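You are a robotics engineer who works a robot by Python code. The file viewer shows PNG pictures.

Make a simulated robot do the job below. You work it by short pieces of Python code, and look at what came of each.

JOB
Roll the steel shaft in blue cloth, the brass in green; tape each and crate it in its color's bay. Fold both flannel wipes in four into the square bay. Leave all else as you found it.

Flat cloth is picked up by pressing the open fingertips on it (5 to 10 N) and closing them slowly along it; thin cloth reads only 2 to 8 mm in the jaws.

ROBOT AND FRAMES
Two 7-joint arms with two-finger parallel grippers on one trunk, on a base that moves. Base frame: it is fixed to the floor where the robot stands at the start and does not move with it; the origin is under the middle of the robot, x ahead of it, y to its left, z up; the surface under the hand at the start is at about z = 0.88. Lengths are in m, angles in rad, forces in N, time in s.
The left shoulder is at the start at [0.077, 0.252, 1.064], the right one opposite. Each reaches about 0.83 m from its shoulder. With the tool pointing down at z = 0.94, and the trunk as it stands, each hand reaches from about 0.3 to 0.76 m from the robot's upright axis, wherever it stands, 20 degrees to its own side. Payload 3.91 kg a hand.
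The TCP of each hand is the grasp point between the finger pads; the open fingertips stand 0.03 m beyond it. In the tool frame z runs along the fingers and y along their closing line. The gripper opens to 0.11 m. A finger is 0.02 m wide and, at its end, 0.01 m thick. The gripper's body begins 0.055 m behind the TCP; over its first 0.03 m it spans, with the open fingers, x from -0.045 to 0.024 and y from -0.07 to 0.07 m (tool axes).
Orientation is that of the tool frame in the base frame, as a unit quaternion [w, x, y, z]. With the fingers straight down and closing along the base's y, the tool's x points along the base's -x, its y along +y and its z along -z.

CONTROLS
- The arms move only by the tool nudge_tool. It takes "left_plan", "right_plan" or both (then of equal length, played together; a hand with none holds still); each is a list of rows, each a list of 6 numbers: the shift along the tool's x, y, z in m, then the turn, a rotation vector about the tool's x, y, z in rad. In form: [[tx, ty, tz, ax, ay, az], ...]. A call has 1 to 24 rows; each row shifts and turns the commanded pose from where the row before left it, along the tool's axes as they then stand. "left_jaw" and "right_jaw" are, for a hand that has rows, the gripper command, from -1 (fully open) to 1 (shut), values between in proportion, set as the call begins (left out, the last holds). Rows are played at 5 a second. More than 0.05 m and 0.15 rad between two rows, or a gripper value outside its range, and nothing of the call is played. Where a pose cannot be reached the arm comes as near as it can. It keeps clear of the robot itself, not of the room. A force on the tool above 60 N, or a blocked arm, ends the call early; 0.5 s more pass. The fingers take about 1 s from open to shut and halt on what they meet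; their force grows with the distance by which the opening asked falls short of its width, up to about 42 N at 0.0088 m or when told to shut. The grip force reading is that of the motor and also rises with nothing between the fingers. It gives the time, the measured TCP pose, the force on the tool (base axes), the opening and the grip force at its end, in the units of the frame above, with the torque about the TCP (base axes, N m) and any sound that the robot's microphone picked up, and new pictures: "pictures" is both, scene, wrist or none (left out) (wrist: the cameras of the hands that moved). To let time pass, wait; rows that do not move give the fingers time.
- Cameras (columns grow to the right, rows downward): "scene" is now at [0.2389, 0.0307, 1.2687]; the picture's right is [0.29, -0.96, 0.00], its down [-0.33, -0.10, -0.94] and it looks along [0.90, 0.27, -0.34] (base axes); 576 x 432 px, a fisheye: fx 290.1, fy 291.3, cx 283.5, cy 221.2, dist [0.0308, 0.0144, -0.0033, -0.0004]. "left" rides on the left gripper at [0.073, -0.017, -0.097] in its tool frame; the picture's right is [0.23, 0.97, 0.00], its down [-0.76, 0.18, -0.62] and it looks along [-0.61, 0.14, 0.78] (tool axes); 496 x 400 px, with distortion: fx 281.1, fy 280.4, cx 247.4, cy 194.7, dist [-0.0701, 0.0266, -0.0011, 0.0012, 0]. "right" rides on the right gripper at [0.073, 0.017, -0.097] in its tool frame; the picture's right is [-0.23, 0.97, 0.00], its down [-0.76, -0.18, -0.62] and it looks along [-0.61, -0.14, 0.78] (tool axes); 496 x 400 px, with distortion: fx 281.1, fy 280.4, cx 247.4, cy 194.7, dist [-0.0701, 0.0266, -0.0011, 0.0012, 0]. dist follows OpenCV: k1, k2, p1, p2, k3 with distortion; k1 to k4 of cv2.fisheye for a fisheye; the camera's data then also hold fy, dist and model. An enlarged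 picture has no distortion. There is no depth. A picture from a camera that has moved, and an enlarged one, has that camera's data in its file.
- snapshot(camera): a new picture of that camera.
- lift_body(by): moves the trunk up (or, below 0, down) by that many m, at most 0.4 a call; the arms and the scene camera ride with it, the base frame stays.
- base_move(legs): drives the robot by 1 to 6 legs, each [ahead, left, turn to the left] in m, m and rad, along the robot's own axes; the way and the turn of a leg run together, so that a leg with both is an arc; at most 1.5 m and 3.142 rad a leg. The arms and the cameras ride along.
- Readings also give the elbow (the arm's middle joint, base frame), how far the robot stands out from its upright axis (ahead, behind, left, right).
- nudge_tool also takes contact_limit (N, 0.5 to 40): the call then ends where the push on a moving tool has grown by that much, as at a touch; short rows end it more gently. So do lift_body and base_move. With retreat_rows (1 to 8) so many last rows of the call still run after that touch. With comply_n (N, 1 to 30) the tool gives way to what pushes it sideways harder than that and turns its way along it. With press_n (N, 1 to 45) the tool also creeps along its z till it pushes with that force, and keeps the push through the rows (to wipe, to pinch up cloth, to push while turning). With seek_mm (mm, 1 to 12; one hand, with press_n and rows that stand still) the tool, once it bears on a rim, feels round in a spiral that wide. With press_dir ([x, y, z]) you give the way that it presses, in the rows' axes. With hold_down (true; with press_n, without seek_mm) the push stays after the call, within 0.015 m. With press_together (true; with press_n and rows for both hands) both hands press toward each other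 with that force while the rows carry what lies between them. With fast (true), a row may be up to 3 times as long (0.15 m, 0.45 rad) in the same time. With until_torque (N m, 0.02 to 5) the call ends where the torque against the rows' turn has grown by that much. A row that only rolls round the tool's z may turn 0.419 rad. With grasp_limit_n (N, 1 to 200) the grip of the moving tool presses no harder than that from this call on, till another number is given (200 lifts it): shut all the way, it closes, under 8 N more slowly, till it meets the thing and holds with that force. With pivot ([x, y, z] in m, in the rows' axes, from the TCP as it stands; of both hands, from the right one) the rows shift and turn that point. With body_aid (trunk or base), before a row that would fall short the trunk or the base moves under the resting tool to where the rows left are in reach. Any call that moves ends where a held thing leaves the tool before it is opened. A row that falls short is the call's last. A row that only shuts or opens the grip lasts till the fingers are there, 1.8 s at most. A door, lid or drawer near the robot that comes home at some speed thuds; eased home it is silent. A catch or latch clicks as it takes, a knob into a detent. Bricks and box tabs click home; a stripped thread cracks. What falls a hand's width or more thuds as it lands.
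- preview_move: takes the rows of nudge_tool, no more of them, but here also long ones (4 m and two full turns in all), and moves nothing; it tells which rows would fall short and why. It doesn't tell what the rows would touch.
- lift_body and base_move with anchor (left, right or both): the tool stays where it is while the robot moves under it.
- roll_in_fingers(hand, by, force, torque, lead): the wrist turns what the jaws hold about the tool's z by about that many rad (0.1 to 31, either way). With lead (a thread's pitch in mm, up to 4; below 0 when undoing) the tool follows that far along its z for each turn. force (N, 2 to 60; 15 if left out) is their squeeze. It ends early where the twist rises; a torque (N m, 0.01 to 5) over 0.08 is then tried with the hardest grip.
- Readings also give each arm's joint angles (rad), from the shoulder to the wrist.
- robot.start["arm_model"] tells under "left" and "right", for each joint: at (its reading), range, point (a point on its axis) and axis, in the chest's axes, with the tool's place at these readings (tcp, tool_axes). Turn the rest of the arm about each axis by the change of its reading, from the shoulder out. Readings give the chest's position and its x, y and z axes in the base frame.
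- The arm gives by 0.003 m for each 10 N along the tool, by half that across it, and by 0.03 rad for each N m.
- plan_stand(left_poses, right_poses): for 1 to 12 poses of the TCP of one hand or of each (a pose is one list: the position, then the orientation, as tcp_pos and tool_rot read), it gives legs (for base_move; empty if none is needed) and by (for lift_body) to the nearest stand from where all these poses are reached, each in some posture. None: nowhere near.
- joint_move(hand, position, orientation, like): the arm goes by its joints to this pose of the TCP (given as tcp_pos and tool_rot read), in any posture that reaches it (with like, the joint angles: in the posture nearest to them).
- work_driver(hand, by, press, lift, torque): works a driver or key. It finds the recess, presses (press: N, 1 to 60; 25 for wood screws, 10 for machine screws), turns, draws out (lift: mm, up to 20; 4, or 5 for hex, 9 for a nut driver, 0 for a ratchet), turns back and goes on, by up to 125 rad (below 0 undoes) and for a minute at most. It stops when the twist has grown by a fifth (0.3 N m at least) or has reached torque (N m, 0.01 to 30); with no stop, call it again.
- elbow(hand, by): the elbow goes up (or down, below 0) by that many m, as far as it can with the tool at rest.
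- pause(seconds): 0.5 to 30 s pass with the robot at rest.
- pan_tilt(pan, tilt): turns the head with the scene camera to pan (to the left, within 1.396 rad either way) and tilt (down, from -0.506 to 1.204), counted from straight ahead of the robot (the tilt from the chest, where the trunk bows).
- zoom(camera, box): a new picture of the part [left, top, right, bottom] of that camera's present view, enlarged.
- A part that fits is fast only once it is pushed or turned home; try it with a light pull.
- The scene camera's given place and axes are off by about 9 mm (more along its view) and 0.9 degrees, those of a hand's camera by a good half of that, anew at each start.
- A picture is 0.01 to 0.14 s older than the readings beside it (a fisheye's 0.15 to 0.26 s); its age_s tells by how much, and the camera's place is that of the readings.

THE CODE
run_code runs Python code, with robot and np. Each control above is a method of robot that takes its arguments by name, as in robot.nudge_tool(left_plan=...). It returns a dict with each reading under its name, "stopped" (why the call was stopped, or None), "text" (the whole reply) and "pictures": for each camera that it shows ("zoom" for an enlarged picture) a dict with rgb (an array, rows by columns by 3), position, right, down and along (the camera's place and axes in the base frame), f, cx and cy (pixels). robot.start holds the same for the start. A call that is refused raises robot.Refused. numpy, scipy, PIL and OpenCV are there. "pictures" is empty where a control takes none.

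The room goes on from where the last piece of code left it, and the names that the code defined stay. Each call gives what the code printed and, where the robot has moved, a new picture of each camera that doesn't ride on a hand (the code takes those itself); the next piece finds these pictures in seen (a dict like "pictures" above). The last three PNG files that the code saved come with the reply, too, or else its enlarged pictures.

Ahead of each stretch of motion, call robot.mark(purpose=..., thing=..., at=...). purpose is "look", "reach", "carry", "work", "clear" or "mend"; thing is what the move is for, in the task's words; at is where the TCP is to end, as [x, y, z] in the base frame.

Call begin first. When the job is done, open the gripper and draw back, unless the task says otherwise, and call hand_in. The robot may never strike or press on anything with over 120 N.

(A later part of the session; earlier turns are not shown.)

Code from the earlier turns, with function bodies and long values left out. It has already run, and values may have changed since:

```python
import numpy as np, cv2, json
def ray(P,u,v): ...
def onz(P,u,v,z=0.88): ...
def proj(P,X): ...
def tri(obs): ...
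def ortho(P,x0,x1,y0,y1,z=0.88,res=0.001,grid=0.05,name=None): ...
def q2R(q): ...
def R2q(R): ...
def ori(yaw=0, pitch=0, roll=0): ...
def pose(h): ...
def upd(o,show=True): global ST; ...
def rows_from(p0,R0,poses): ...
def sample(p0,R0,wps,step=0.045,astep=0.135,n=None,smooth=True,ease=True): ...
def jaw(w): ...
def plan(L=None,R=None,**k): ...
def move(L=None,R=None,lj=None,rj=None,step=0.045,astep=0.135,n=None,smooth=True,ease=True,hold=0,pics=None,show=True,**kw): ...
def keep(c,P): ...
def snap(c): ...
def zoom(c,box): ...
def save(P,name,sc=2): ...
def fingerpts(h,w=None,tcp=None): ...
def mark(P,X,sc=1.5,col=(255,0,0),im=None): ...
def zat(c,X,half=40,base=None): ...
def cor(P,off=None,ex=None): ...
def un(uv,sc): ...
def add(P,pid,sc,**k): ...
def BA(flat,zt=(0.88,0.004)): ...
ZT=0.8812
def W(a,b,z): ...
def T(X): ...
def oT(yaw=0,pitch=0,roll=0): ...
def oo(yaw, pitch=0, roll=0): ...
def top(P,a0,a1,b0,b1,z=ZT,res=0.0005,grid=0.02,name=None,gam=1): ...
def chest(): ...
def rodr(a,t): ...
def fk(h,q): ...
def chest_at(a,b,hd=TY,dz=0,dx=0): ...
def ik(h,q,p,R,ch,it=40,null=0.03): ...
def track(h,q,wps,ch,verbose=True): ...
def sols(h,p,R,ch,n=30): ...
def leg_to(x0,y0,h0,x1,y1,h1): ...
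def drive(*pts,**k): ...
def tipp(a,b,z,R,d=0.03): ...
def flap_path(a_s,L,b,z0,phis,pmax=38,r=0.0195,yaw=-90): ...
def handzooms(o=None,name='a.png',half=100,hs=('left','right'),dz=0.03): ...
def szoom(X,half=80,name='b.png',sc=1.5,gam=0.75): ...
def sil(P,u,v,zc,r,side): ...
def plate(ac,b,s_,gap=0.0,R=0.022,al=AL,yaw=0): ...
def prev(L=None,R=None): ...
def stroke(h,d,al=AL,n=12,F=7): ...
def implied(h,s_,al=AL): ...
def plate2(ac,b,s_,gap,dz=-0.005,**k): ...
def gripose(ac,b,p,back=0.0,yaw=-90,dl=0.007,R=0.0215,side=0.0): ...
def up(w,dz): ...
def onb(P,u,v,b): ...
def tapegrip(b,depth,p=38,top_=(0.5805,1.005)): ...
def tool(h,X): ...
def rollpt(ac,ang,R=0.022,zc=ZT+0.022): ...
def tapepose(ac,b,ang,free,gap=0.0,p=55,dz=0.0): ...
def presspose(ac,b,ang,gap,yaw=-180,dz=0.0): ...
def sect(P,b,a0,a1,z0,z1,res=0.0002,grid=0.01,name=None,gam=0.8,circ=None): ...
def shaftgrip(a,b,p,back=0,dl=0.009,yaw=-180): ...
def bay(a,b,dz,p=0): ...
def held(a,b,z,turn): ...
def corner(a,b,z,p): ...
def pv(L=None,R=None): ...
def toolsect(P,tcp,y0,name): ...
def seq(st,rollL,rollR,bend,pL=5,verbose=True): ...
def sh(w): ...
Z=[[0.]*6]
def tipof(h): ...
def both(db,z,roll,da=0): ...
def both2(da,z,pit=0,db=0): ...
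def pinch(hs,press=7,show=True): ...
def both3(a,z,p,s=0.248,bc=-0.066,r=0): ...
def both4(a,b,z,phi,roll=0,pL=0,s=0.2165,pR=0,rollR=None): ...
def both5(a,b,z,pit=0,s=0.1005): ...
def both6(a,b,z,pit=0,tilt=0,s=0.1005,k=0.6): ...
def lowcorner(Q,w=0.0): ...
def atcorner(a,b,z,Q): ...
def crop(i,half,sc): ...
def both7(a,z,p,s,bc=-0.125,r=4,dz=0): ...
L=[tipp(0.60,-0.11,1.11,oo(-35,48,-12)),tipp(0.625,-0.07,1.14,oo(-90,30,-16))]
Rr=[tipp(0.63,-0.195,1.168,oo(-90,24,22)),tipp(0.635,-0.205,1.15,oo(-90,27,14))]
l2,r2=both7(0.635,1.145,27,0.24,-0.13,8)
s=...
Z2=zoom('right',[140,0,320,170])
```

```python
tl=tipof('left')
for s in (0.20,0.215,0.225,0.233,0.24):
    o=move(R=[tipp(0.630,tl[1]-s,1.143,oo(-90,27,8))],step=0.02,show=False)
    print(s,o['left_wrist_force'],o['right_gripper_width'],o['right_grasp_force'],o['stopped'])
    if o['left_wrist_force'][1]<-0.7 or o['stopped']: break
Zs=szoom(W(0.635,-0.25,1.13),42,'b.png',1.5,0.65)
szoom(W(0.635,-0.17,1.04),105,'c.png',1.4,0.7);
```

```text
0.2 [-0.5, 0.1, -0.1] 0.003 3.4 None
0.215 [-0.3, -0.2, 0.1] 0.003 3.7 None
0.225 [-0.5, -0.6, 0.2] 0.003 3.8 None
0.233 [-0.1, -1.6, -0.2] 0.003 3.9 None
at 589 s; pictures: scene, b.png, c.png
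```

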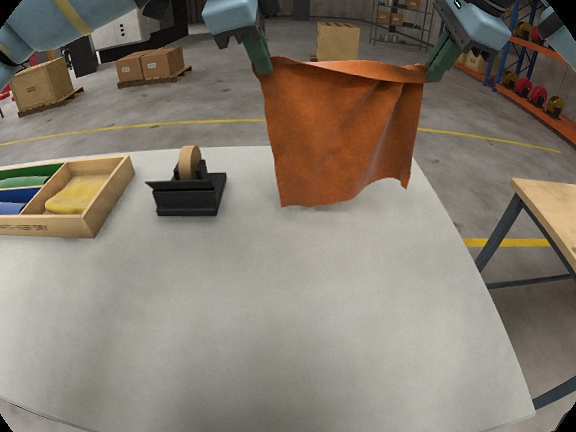

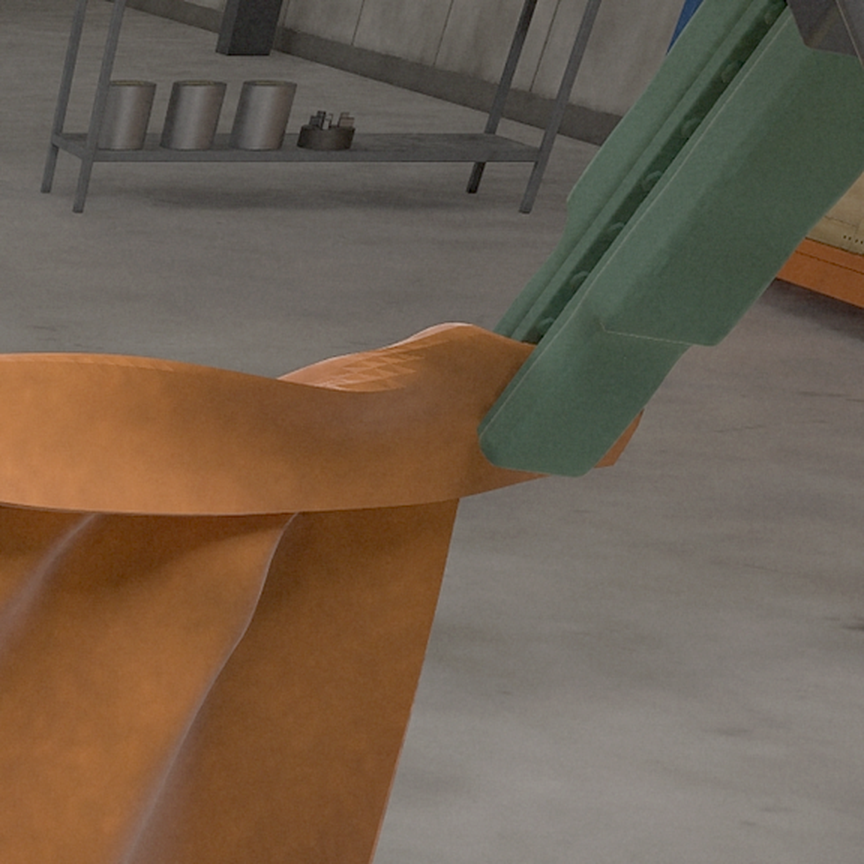

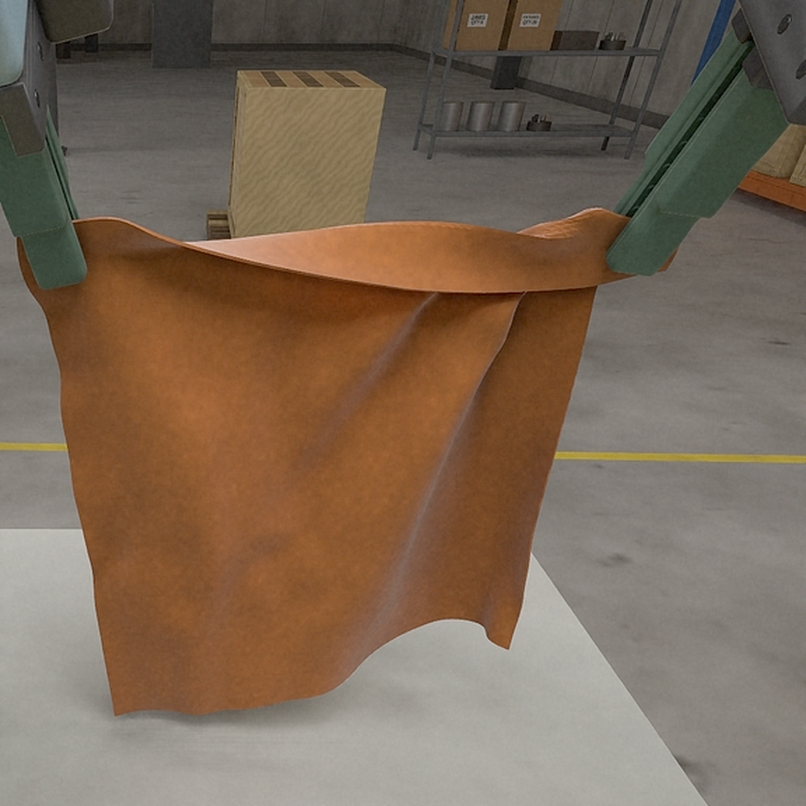

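```python
l,r=both7(0.652,1.148,28,0.229,-0.14,7,0.006)
robot.mark(purpose='carry',thing='orange flannel wipe',at=list(map(float,W(0.30,-0.02,0.93))))
o=move(L=[l],R=[r],lj=1,rj=1,step=0.02,grasp_limit_n=25)
o=upd(robot.pan_tilt(pan=0,tilt=0.95),False)
o=drive((-0.122,-0.066))
print(tipof('left'),tipof('right'))
Pl,Pr=snap('left'),snap('right')
save((255*(np.hstack([Pl['rgb'],Pr['rgb']])/255.)**0.7).astype(np.uint8),'a.png',1.5)
szoom(W(0.53,-0.13,1.0),110,'c.png',1.3,0.7);
```

```text
t 589.9 stop: None
  left [0.6371 0.0403 1.1805] z [ 0.48 -0.08 -0.88] y [0.88 0.08 0.47] F [-0.5, -0.3, 0.1] w 0.0019 g 25.4
  right [ 0.6602 -0.1957  1.1685] z [ 0.46  0.17 -0.87] y [0.88 0.08 0.48] F [-0.4, 0.1, -0.3] w 0.0026 g 23.7
  > left joints allow a turn about the tool's z of: [2.269, -3.665]
  > right joints allow a turn about the tool's z of: [3.84, -2.094]
t 593.6 stop: None
  left [0.5153 0.0266 1.1799] z [ 0.47 -0.09 -0.88] y [0.88 0.07 0.47] F [-0.2, 0.0, -0.4] w 0.0019 g 25.1
  right [ 0.5348 -0.2102  1.1681] z [ 0.46  0.16 -0.87] y [0.88 0.07 0.48] F [-0.4, -0.2, -0.2] w 0.0026 g 23.8
base [-0.1214 -0.0634  0.    ] 5.844169510334397
[ 0.5294 -0.0268  1.1536] [ 0.5264 -0.257   1.1419]
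at 597 s; pictures: scene, a.png, c.png
```

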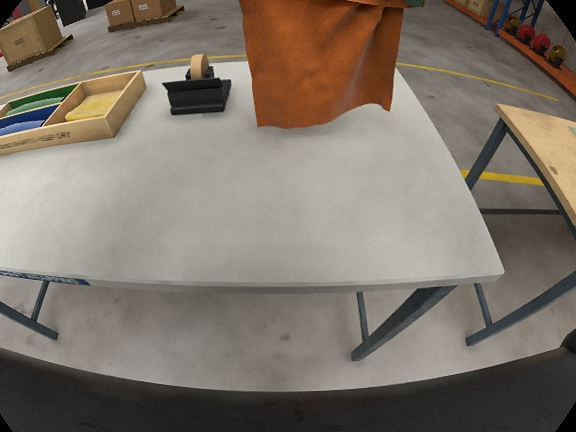

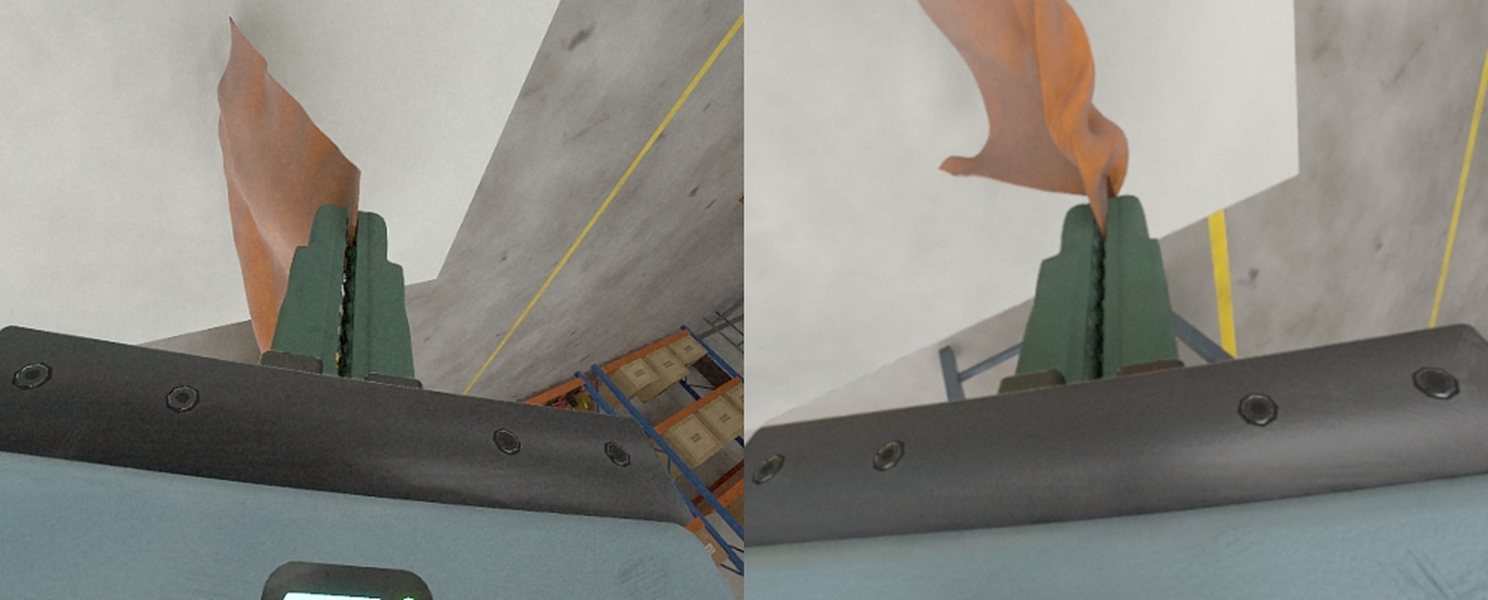

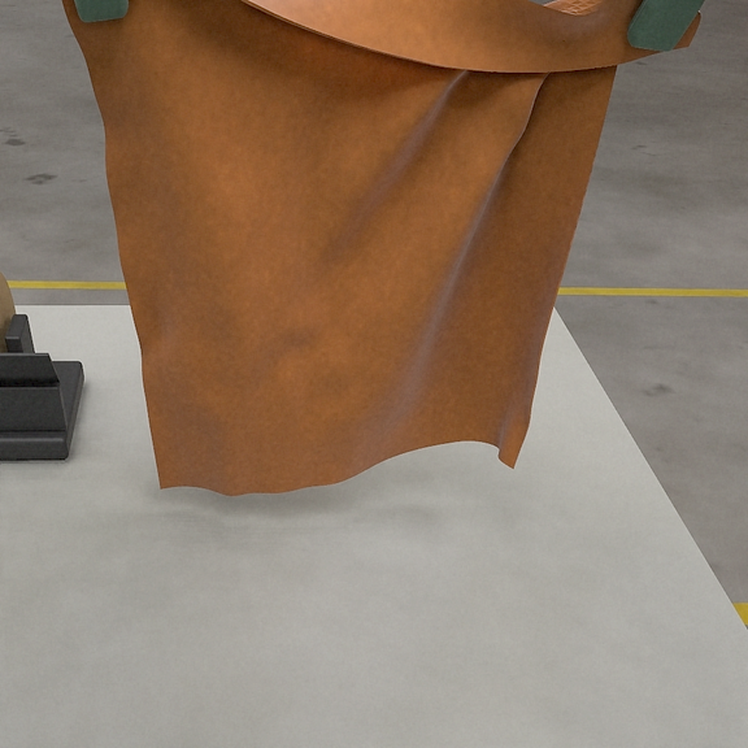

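```python
def both8(a,z,p,bc=-0.125,r=5,da=0.0,dz=0.0,s=0.229): return tipp(a-da,bc+s/2,z+dz+0.001,oo(-90,p,-r)),tipp(a+da,bc-s/2,z-dz,oo(-90,p,r))
lay=[both8(0.565,1.143,30,-0.135,7,0,0.008),both8(0.572,1.128,30,-0.13,6,0,0.01),both8(0.535,1.10,28,-0.125,5,0.002,0.009),both8(0.455,1.035,25,-0.12,4,0.005,0.006),both8(0.378,0.966,22,-0.118,3,0.008,0.003),both8(0.302,0.903,18,-0.118,2,0.01,0)]
if prev([w[0] for w in lay],[w[1] for w in lay]):
    robot.mark(purpose='work',thing='orange flannel wipe',at=list(map(float,lay[-1][0][0])))
    o=move(L=[w[0] for w in lay],R=[w[1] for w in lay],step=0.02,pics='wrist')
    Pl,Pr=o['pictures']['left'],o['pictures']['right']
    save((255*(np.hstack([Pl['rgb'],Pr['rgb']])/255.)**0.7).astype(np.uint8),'a.png',1.5)
    Zs=szoom(W(0.40,-0.118,0.89),125,'b.png',1.3)
```

```text
every row is in reach
t 605.1 stop: None
  left [0.2807 0.0246 0.9322] z [ 0.31 -0.01 -0.95] y [0.95 0.09 0.31] F [-0.2, 0.1, 0.2] w 0.0019 g 25.6
  right [ 0.3221 -0.2036  0.9323] z [ 0.3   0.07 -0.95] y [0.95 0.09 0.31] F [-0.1, 0.1, 0.3] w 0.0026 g 23.0
  > left joints allow a turn about the tool's z of: [3.142, -2.793]
  > right joints allow a turn about the tool's z of: [3.142, -2.967]
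at 605 s; pictures: scene, a.png, b.png
```

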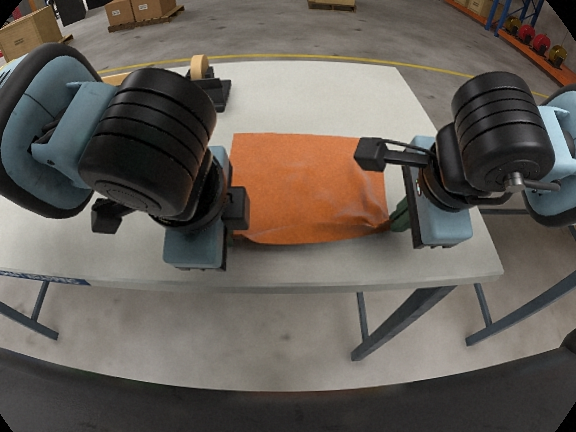

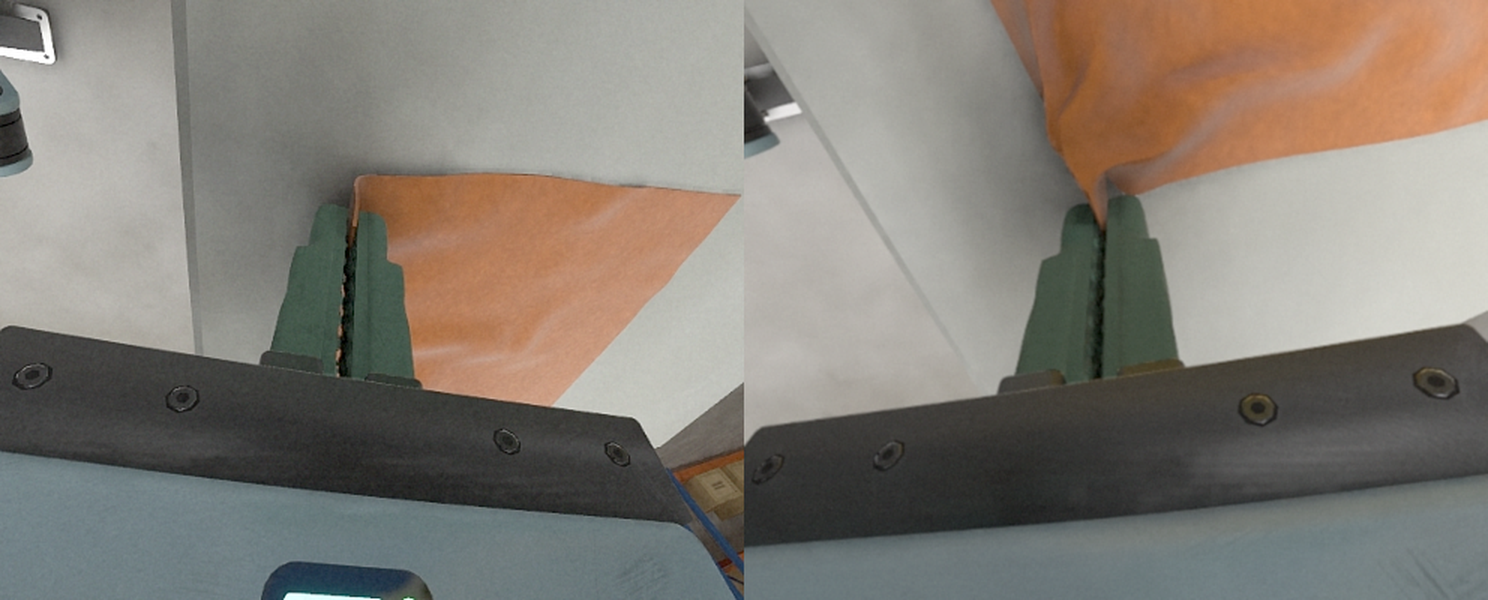

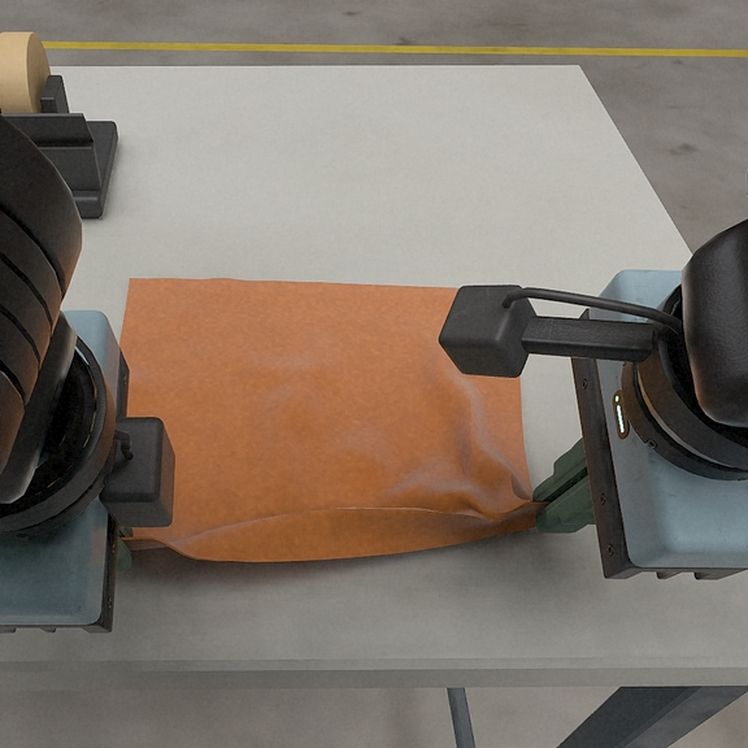

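```python
import inspect
print(tipof('left'),tipof('right'))
```

```text
[ 0.2909 -0.0036  0.9037] [ 0.3103 -0.2324  0.9038]
at 605 s; pictures: none, as the robot has not moved
```

```python
P=snap('scene');save(P['rgb'],'a.png',1.6)
top(P,0.22,0.62,-0.34,0.10,res=0.0006,name='b.png',gam=0.8)
```

```text
at 605 s; pictures: a.png, b.png
```

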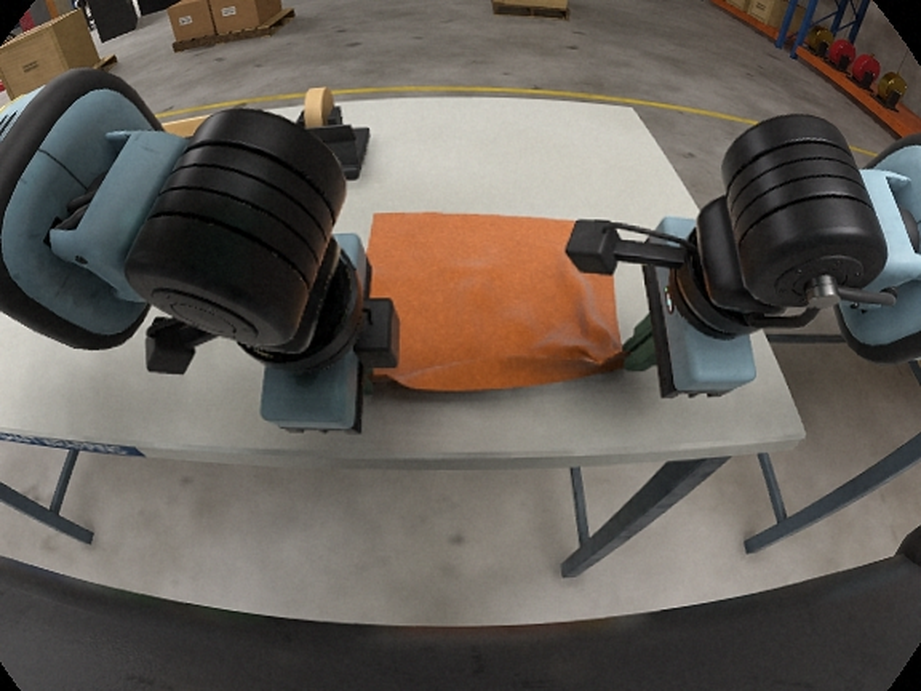

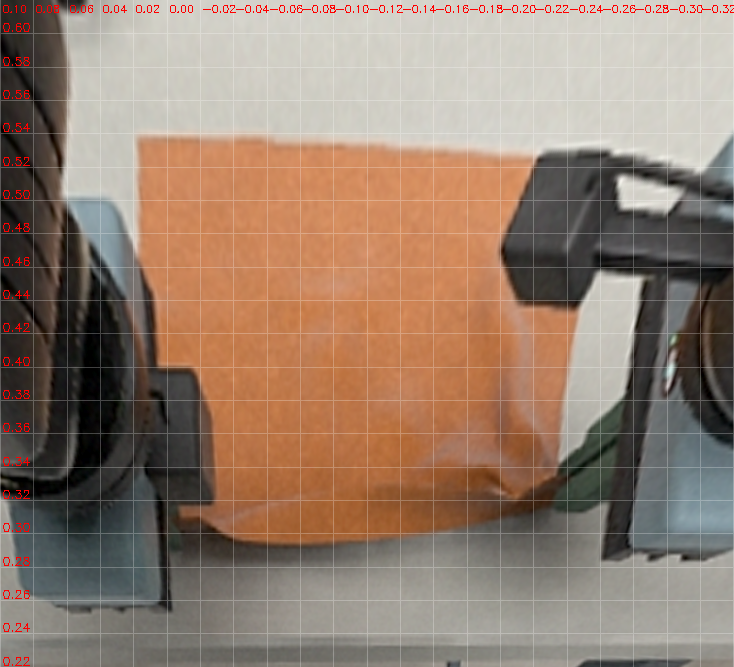

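```python
robot.mark(purpose='clear',thing='orange flannel wipe',at=list(W(0.302,-0.118,0.95)))
o=move(*[[x] for x in both8(0.300,0.902,18,-0.118,2,0.01,0)],lj=jaw(0.036),rj=jaw(0.036),n=2,hold=1,grasp_limit_n=200,pics='wrist')
handzooms(o,'a.png',120)
P=snap('scene');top(P,0.22,0.62,-0.34,0.10,res=0.0006,name='b.png',gam=0.8)
```

```text
t 605.9 stop: None
  left [0.2794 0.0244 0.9324] z [ 0.31 -0.01 -0.95] y [0.95 0.09 0.31] F [-0.1, -0.1, 0.1] w 0.036 g 0.0
  right [ 0.3225 -0.2039  0.9299] z [ 0.3   0.07 -0.95] y [0.95 0.09 0.31] F [0.1, 0.1, 0.1] w 0.0355 g 0.0
  > left joints allow a turn about the tool's z of: [3.142, -2.793]
  > right joints allow a turn about the tool's z of: [3.142, -2.967]
at 606 s; pictures: scene, a.png, b.png
```

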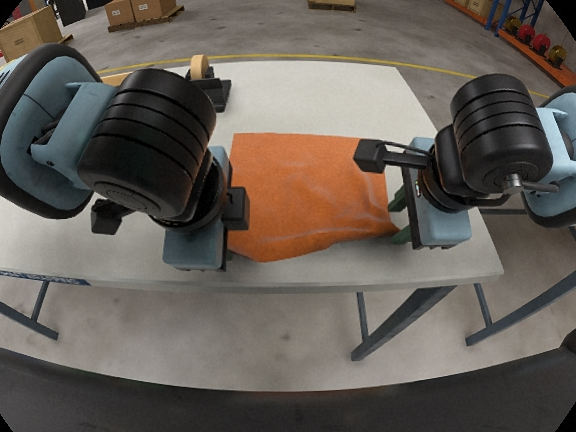

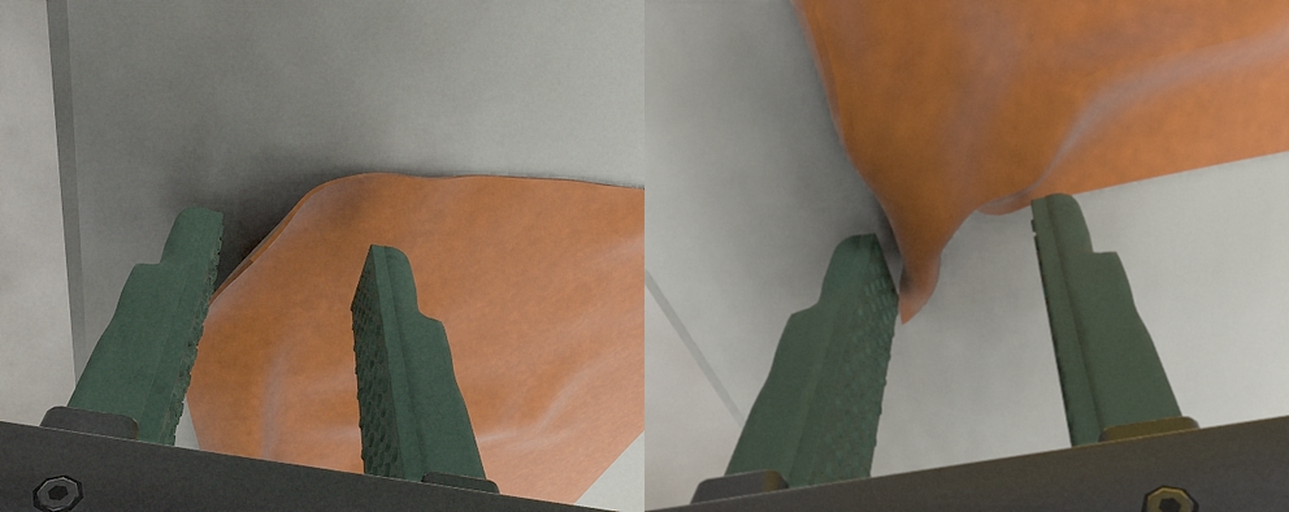

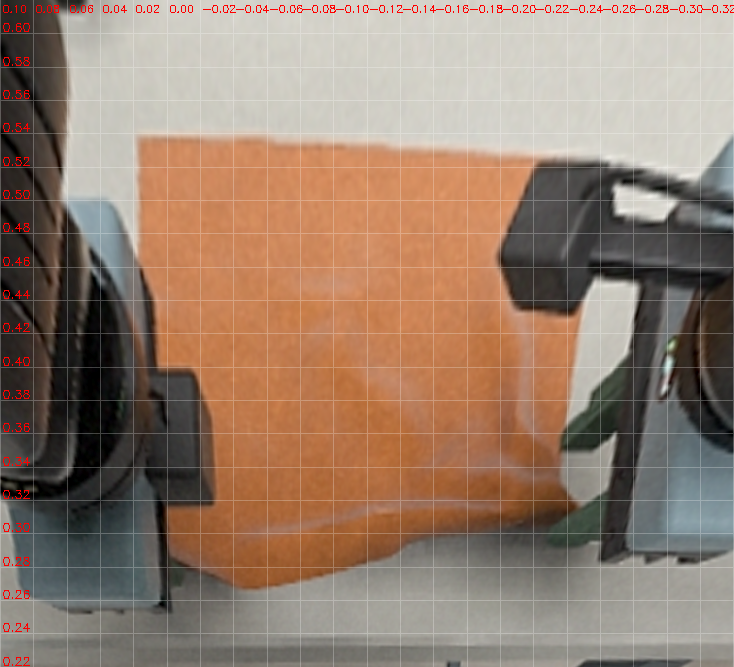

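```python
robot.mark(purpose='reach',thing='orange flannel wipe, middle line',at=list(W(0.398,-0.12,0.96)))
L=[tipp(0.288,0.0,0.93,oo(-90,15,-2)),tipp(0.34,0.0,0.955,oo(-90,6,-2)),tipp(0.395,-0.012,0.935,oo(-90,0,0))]
R=[tipp(0.306,-0.240,0.93,oo(-90,15,2)),tipp(0.345,-0.240,0.955,oo(-90,6,2)),tipp(0.39,-0.226,0.935,oo(-90,0,0))]
print(pv(L,R))
o=move(L,R,pics='wrist')
save(np.hstack([o['pictures'][h]['rgb'] for h in('left','right')]),'a.png',1.4)
P=snap('scene');top(P,0.22,0.62,-0.34,0.10,res=0.0006,name='b.png',gam=0.8)
```

```text
every row is in reach
t 607.7 stop: None
  left [0.3948 0.0269 0.9644] z [-0.  0. -1.] y [0.99 0.1  0.  ] F [0.0, -0.1, 0.2] w 0.036 g 0.0
  right [ 0.4099 -0.1871  0.9646] z [ 0. -0. -1.] y [1.   0.09 0.  ] F [-0.1, -0.1, -0.3] w 0.0355 g 0.1
  > left joints allow a turn about the tool's z of: [2.618, -3.316]
  > right joints allow a turn about the tool's z of: [3.491, -2.443]
at 608 s; pictures: scene, a.png, b.png
```

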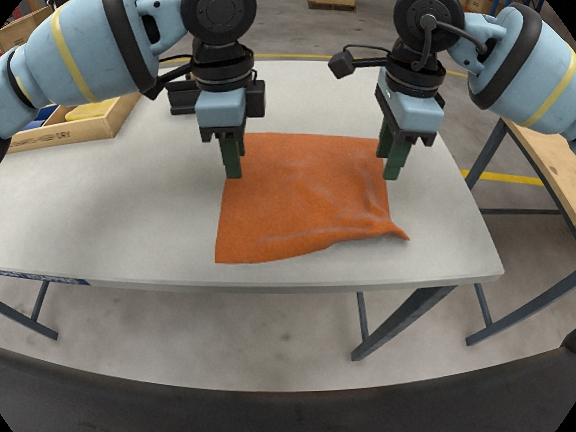

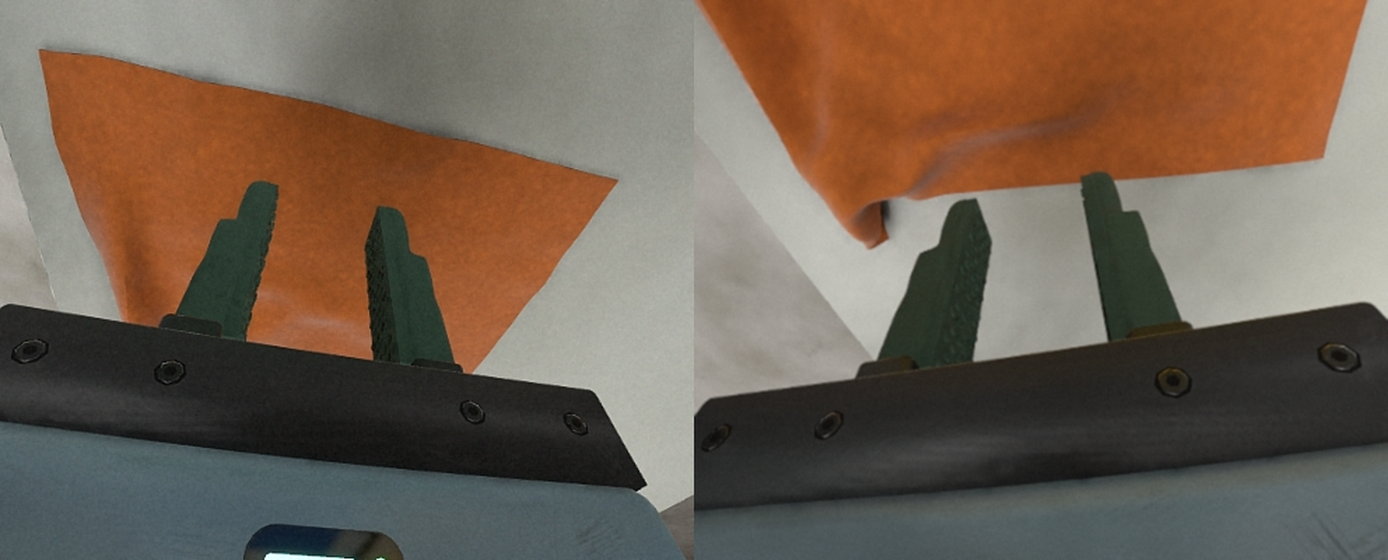

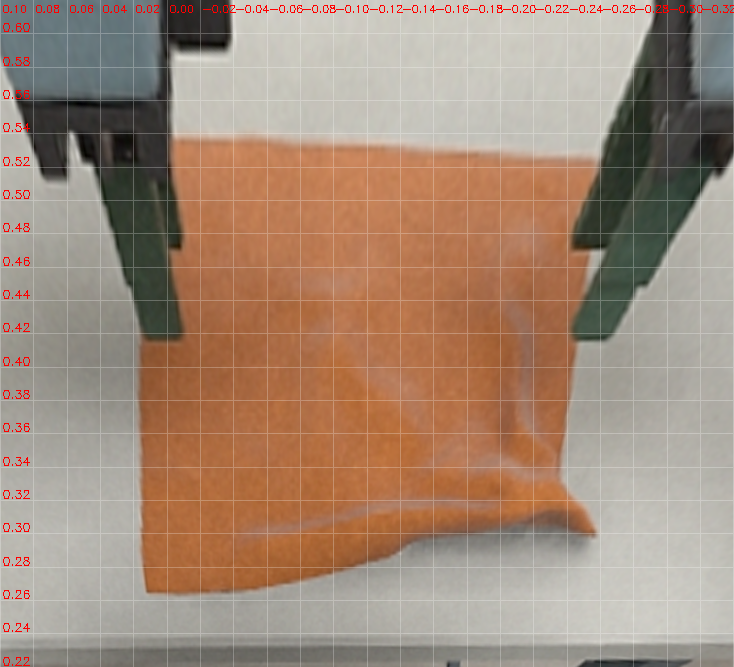

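```python
szoom(W(0.33,-0.2,ZT),70,'a.png',1.5,0.8)
B=snap('right');top(B,0.22,0.58,-0.32,-0.05,res=0.0005,name='b.png',gam=0.75)
Z_=zat('right',W(0.32,-0.22,ZT),75,B);save((255*(Z_['rgb']/255.)**0.7).astype(np.uint8),'c.png',1.5)
```

```text
at 608 s; pictures: a.png, b.png, c.png
```

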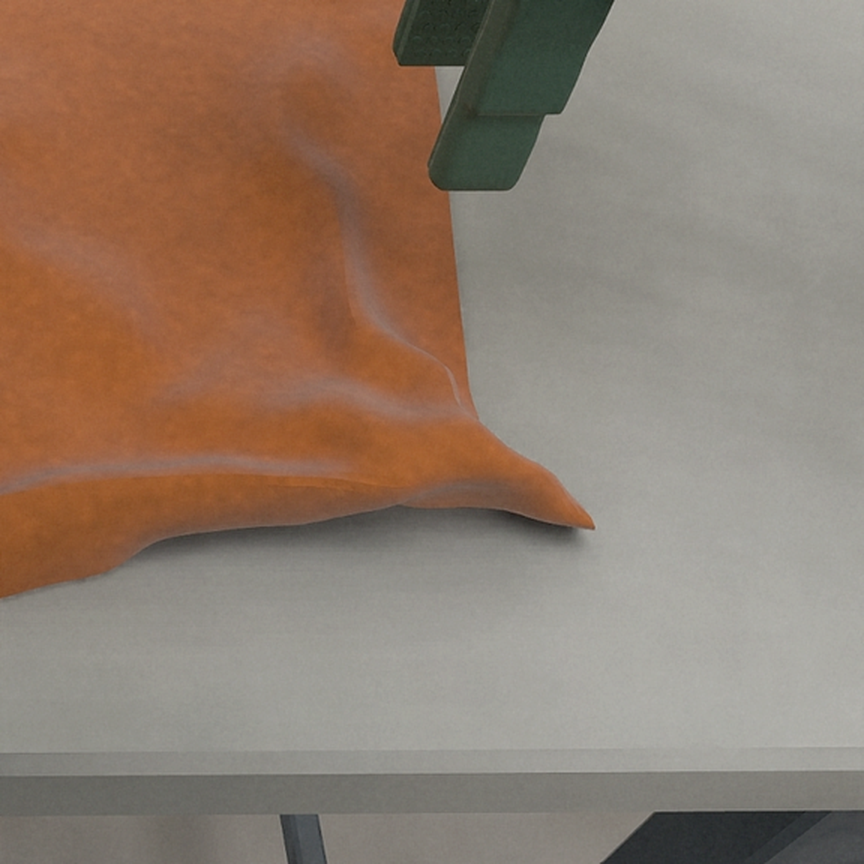

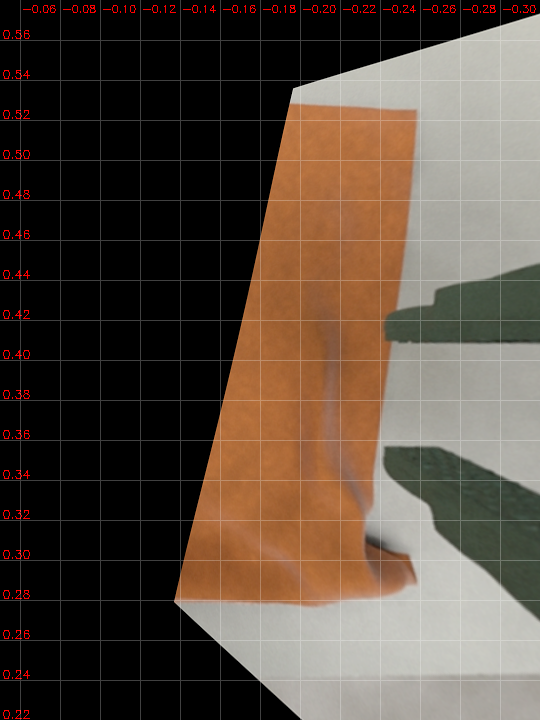

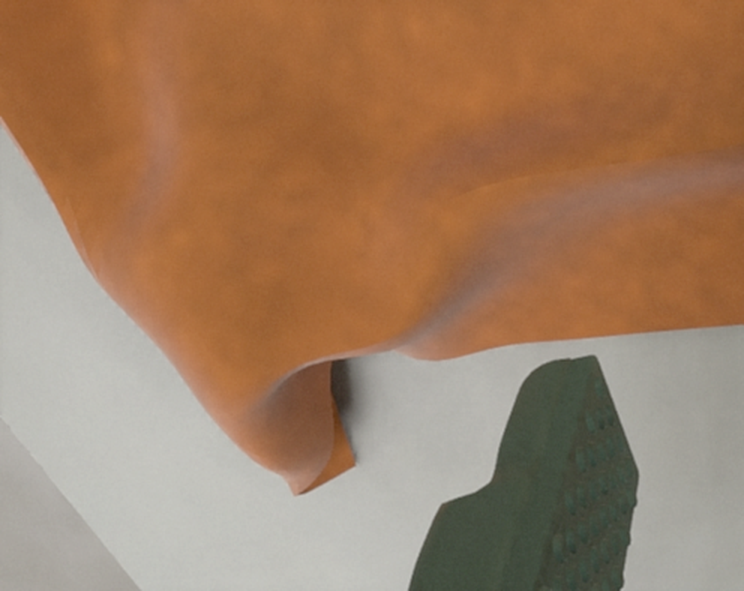

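```python
B=snap('left');top(B,0.22,0.58,-0.15,0.08,res=0.0005,name='a.png',gam=0.75)
def mask(im):
    h=cv2.cvtColor(im,cv2.COLOR_RGB2HSV);return (h[...,1]>90)&(h[...,0]<25)&(h[...,2]>60)
for c in('left','right','scene'):
    B=snap(c);im=top(B,0.22,0.58,-0.32,0.08,z=ZT+0.001,res=0.0005,grid=0);m=mask(im)
    ii,jj=np.nonzero(m);a=0.58-ii*0.0005;b=0.08-jj*0.0005
    print(c,[ (round(a[k],4),round(b[k],4)) for k in (np.argmax(a+b),np.argmax(a-b),np.argmax(-a+b),np.argmax(-a-b))])
    for aa in(0.36,0.39,0.42):
        s=np.abs(a-aa)<0.001
        if s.any():print('   a',aa,b[s].max().round(4),b[s].min().round(4))
```

```text
left [(np.float64(0.5395), np.float64(0.015)), (np.float64(0.5335), np.float64(-0.1485)), (np.float64(0.2655), np.float64(0.0105)), (np.float64(0.283), np.float64(-0.152))]
   a 0.36 0.0145 -0.0305
   a 0.39 0.015 -0.15
   a 0.42 0.0145 -0.1495
right [(np.float64(0.5275), np.float64(-0.1945)), (np.float64(0.5245), np.float64(-0.2565)), (np.float64(0.28), np.float64(-0.137)), (np.float64(0.2905), np.float64(-0.257))]
   a 0.36 -0.1565 -0.238
   a 0.39 -0.164 -0.2425
   a 0.42 -0.171 -0.243
scene [(np.float64(0.536), np.float64(-0.0015)), (np.float64(0.522), np.float64(-0.255)), (np.float64(0.265), np.float64(0.012)), (np.float64(0.2995), np.float64(-0.256))]
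   a 0.36 0.016 -0.238
   a 0.39 0.0165 -0.2425
   a 0.42 0.0145 -0.244
at 608 s; pictures: a.png
```

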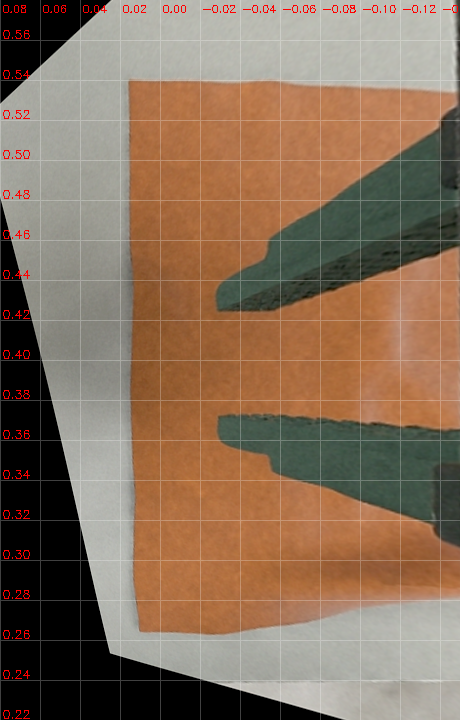

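```python
robot.mark(purpose='reach',thing='orange flannel wipe, middle line',at=list(W(0.3955,-0.119,0.916)))
l,r=both4(0.3955,-0.119,0.8862,86.6,0,0,0.2184)
l1,r1=both4(0.3955,-0.119,0.905,86.6,0,0,0.2184)
o=move([l1,l],[r1,r],lj=jaw(0.034),rj=jaw(0.034),step=0.02)
print(tipof('left'),tipof('right'))
robot.mark(purpose='work',thing='orange flannel wipe, pinch the middle line',at=list(W(0.3955,-0.119,0.912)))
o=pinch(['left','right'],press=6.5)
handzooms(o,'a.png',110)
P=snap('scene');top(P,0.22,0.62,-0.34,0.10,res=0.0006,name='b.png',gam=0.8)
```

```text
t 609.1 stop: None
  left [0.4009 0.0285 0.9174] z [-0.  0. -1.] y [ 1.    0.03 -0.  ] F [-0.2, 0.3, 0.3] w 0.033 g 0.0
  right [ 0.4091 -0.1904  0.9172] z [ 0. -0. -1.] y [1.   0.04 0.  ] F [-0.3, -0.3, 0.0] w 0.0355 g 0.1
  > left joints allow a turn about the tool's z of: [2.618, -3.316]
  > right joints allow a turn about the tool's z of: [3.316, -2.618]
[ 0.4017 -0.01    0.8874] [ 0.389  -0.2288  0.8872]
t 610.5 stop: None
  left [0.4011 0.0285 0.9144] z [ 0.  0. -1.] y [1.   0.04 0.  ] F [-0.3, 0.9, 6.4] w 0.033 g 0.1
  right [ 0.4085 -0.1901  0.9123] z [ 0.  0. -1.] y [1.   0.04 0.  ] F [0.3, -0.3, 6.4] w 0.0336 g 0.4
  > left joints allow a turn about the tool's z of: [2.618, -3.316]
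  > right joints allow a turn about the tool's z of: [3.316, -2.618]
[array([ 0.4021, -0.01  ,  0.8844]), array([ 0.3885, -0.2284,  0.8823])]
t 614.3 stop: None
  left [0.4005 0.0278 0.9143] z [-0.    0.01 -1.  ] y [1.   0.03 0.  ] F [0.3, 0.6, 5.3] w 0.0026 g 10.0
  right [ 0.4088 -0.1898  0.9123] z [ 0.01  0.   -1.  ] y [1.   0.03 0.01] F [0.6, -0.2, 6.9] w 0.0027 g 9.4
  > left joints allow a turn about the tool's z of: [2.618, -3.316]
  > right joints allow a turn about the tool's z of: [3.316, -2.618]
at 614 s; pictures: scene, a.png, b.png
```

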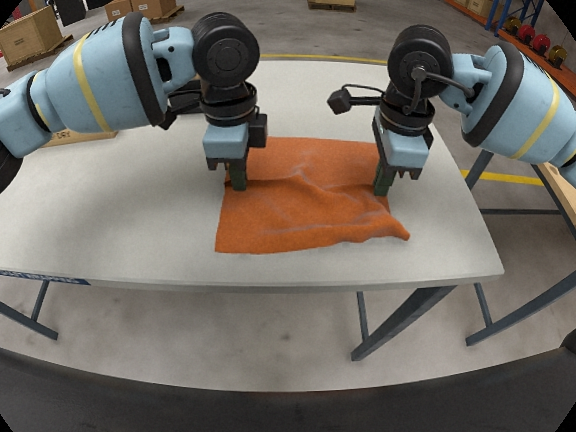

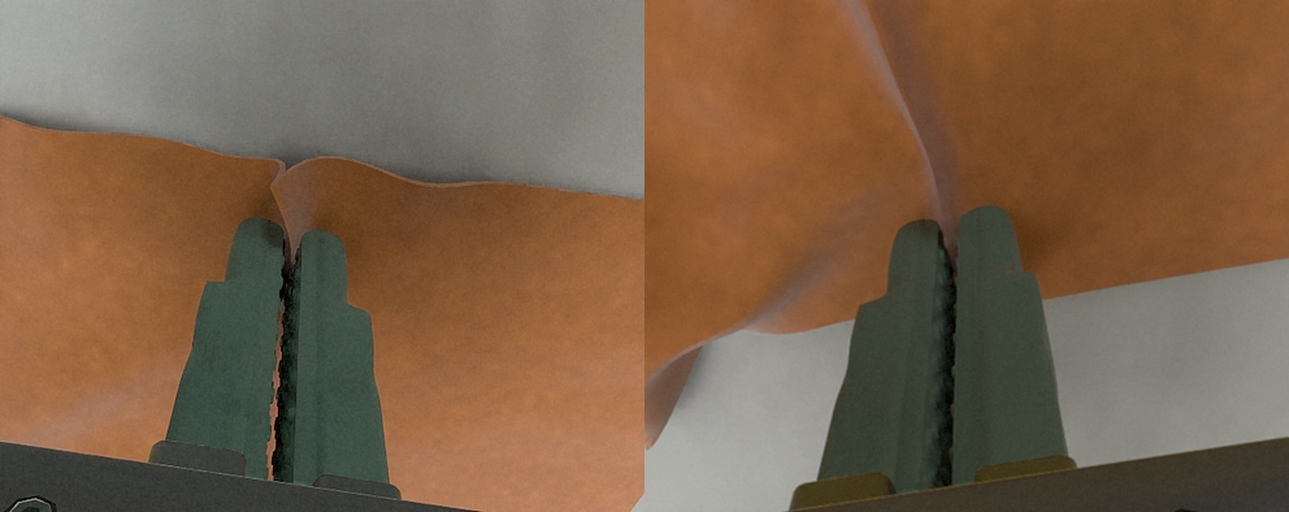

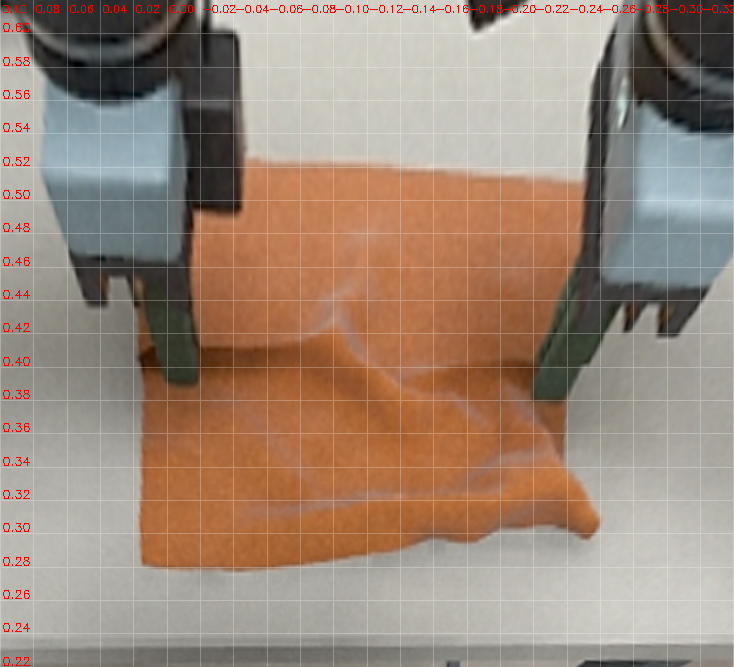

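```python
S1=0.2305
wp=[both4(0.3955,-0.120,0.925,86.6,0,0,0.224),both4(0.3955,-0.121,0.99,85,0,0,0.229),both4(0.398,-0.122,1.03,63,-2,2,S1),both4(0.40,-0.123,1.033,30,-6,4,S1),both4(0.402,-0.124,1.022,0,-9,5,S1)]
L=[w[0] for w in wp];R=[w[1] for w in wp]
t=pv(L,R);print(t)
if t.startswith('every'):
    robot.mark(purpose='work',thing='orange flannel wipe, first fold',at=list(W(0.402,-0.124,1.05)))
    o=move(L,R,step=0.03,astep=0.11,grasp_limit_n=25,lj=1,rj=1,pics='wrist')
    save(np.hstack([o['pictures'][h]['rgb'] for h in('left','right')]),'a.png',1.4)
    szoom(W(0.40,-0.124,0.96),120,'b.png',1.5,0.8)
```

```text
left hand would fall short: row 5 (row 5: the arm would meet the robot's body; short by 0.006 m and 0.052 rad; the last pose is in reach with the trunk moved by 0.05 m; with body_aid the robot looks for a place from which the rows are in reach)
at 614 s; pictures: scene
```

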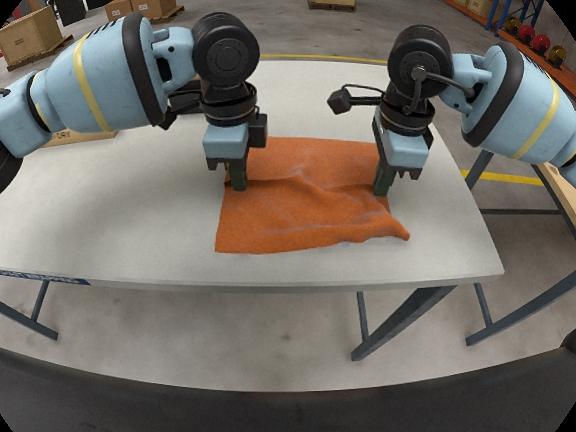

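```python
for (a,b,z,roll,pL) in [(0.402,-0.115,1.022,-9,5),(0.402,-0.124,1.022,-11,5),(0.402,-0.118,1.022,-10,5),(0.402,-0.11,1.022,-10,5),(0.40,-0.124,1.02,-9,7),(0.40,-0.124,1.02,-9,3)]:
    wp=[both4(0.3955,-0.120,0.925,86.6,0,0,0.224),both4(0.3955,-0.118,0.99,85,0,0,0.229),both4(0.398,-0.112,1.03,63,-2,2,S1),both4(0.40,-0.112,1.033,30,-6,4,S1),both4(a,b,z,0,roll,pL,S1)]
    print((a,b,z,roll,pL),pv([w[0] for w in wp],[w[1] for w in wp])[:140])
```

```text
(0.402, -0.115, 1.022, -9, 5) every row is in reach
(0.402, -0.124, 1.022, -11, 5) every row is in reach
(0.402, -0.118, 1.022, -10, 5) every row is in reach
(0.402, -0.11, 1.022, -10, 5) every row is in reach
(0.4, -0.124, 1.02, -9, 7) every row is in reach
(0.4, -0.124, 1.02, -9, 3) left hand would fall short: row 5 (row 5: the arm would meet the robot's body; short by 0.01 m and 0.07 rad; the last pose is in reach with
at 614 s; pictures: scene
```

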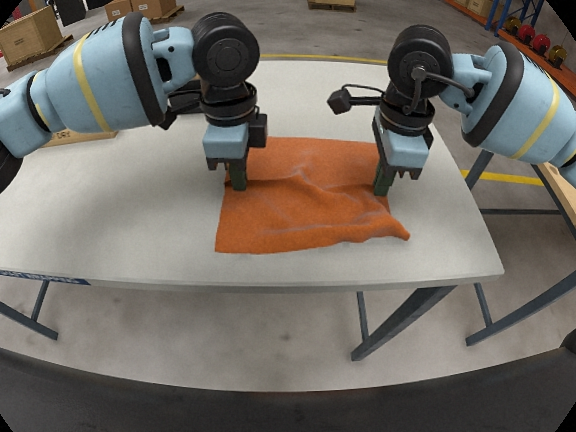

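```python
wp=[both4(0.3955,-0.120,0.925,86.6,0,0,0.224),both4(0.3955,-0.120,0.99,85,0,0,0.229),both4(0.398,-0.119,1.03,63,-2,2,S1),both4(0.40,-0.118,1.035,30,-6,4,S1),both4(0.402,-0.118,1.024,0,-10,6,S1)]
L=[w[0] for w in wp];R=[w[1] for w in wp]
t=pv(L,R);print(t)
if t.startswith('every'):
    robot.mark(purpose='work',thing='orange flannel wipe, first fold',at=list(W(0.402,-0.118,1.05)))
    o=move(L,R,step=0.03,astep=0.11,grasp_limit_n=25,lj=1,rj=1,pics='wrist')
    save(np.hstack([o['pictures'][h]['rgb'] for h in('left','right')]),'a.png',1.4)
    szoom(W(0.40,-0.124,0.96),120,'b.png',1.5,0.8)
    print(tipof('left'),tipof('right'))
```

```text
every row is in reach
t 618.5 stop: None
  left [ 0.5224 -0.0621  1.0517] z [ 0.12 -0.16 -0.98] y [ 0.07 -0.98  0.17] F [-0.8, 0.6, 0.0] w 0.0022 g 24.0
  right [ 0.2972 -0.0848  1.0509] z [ 0.01 -0.18 -0.98] y [ 0.1  -0.98  0.18] F [0.0, 0.1, 0.0] w 0.0024 g 24.0
  > left joints allow a turn about the tool's z of: [0.524, -5.236]
  > right joints allow a turn about the tool's z of: [1.571, -4.538]
[ 0.5171 -0.1171  1.0223] [ 0.2874 -0.1182  1.0214]
at 620 s; pictures: scene, a.png, b.png
```

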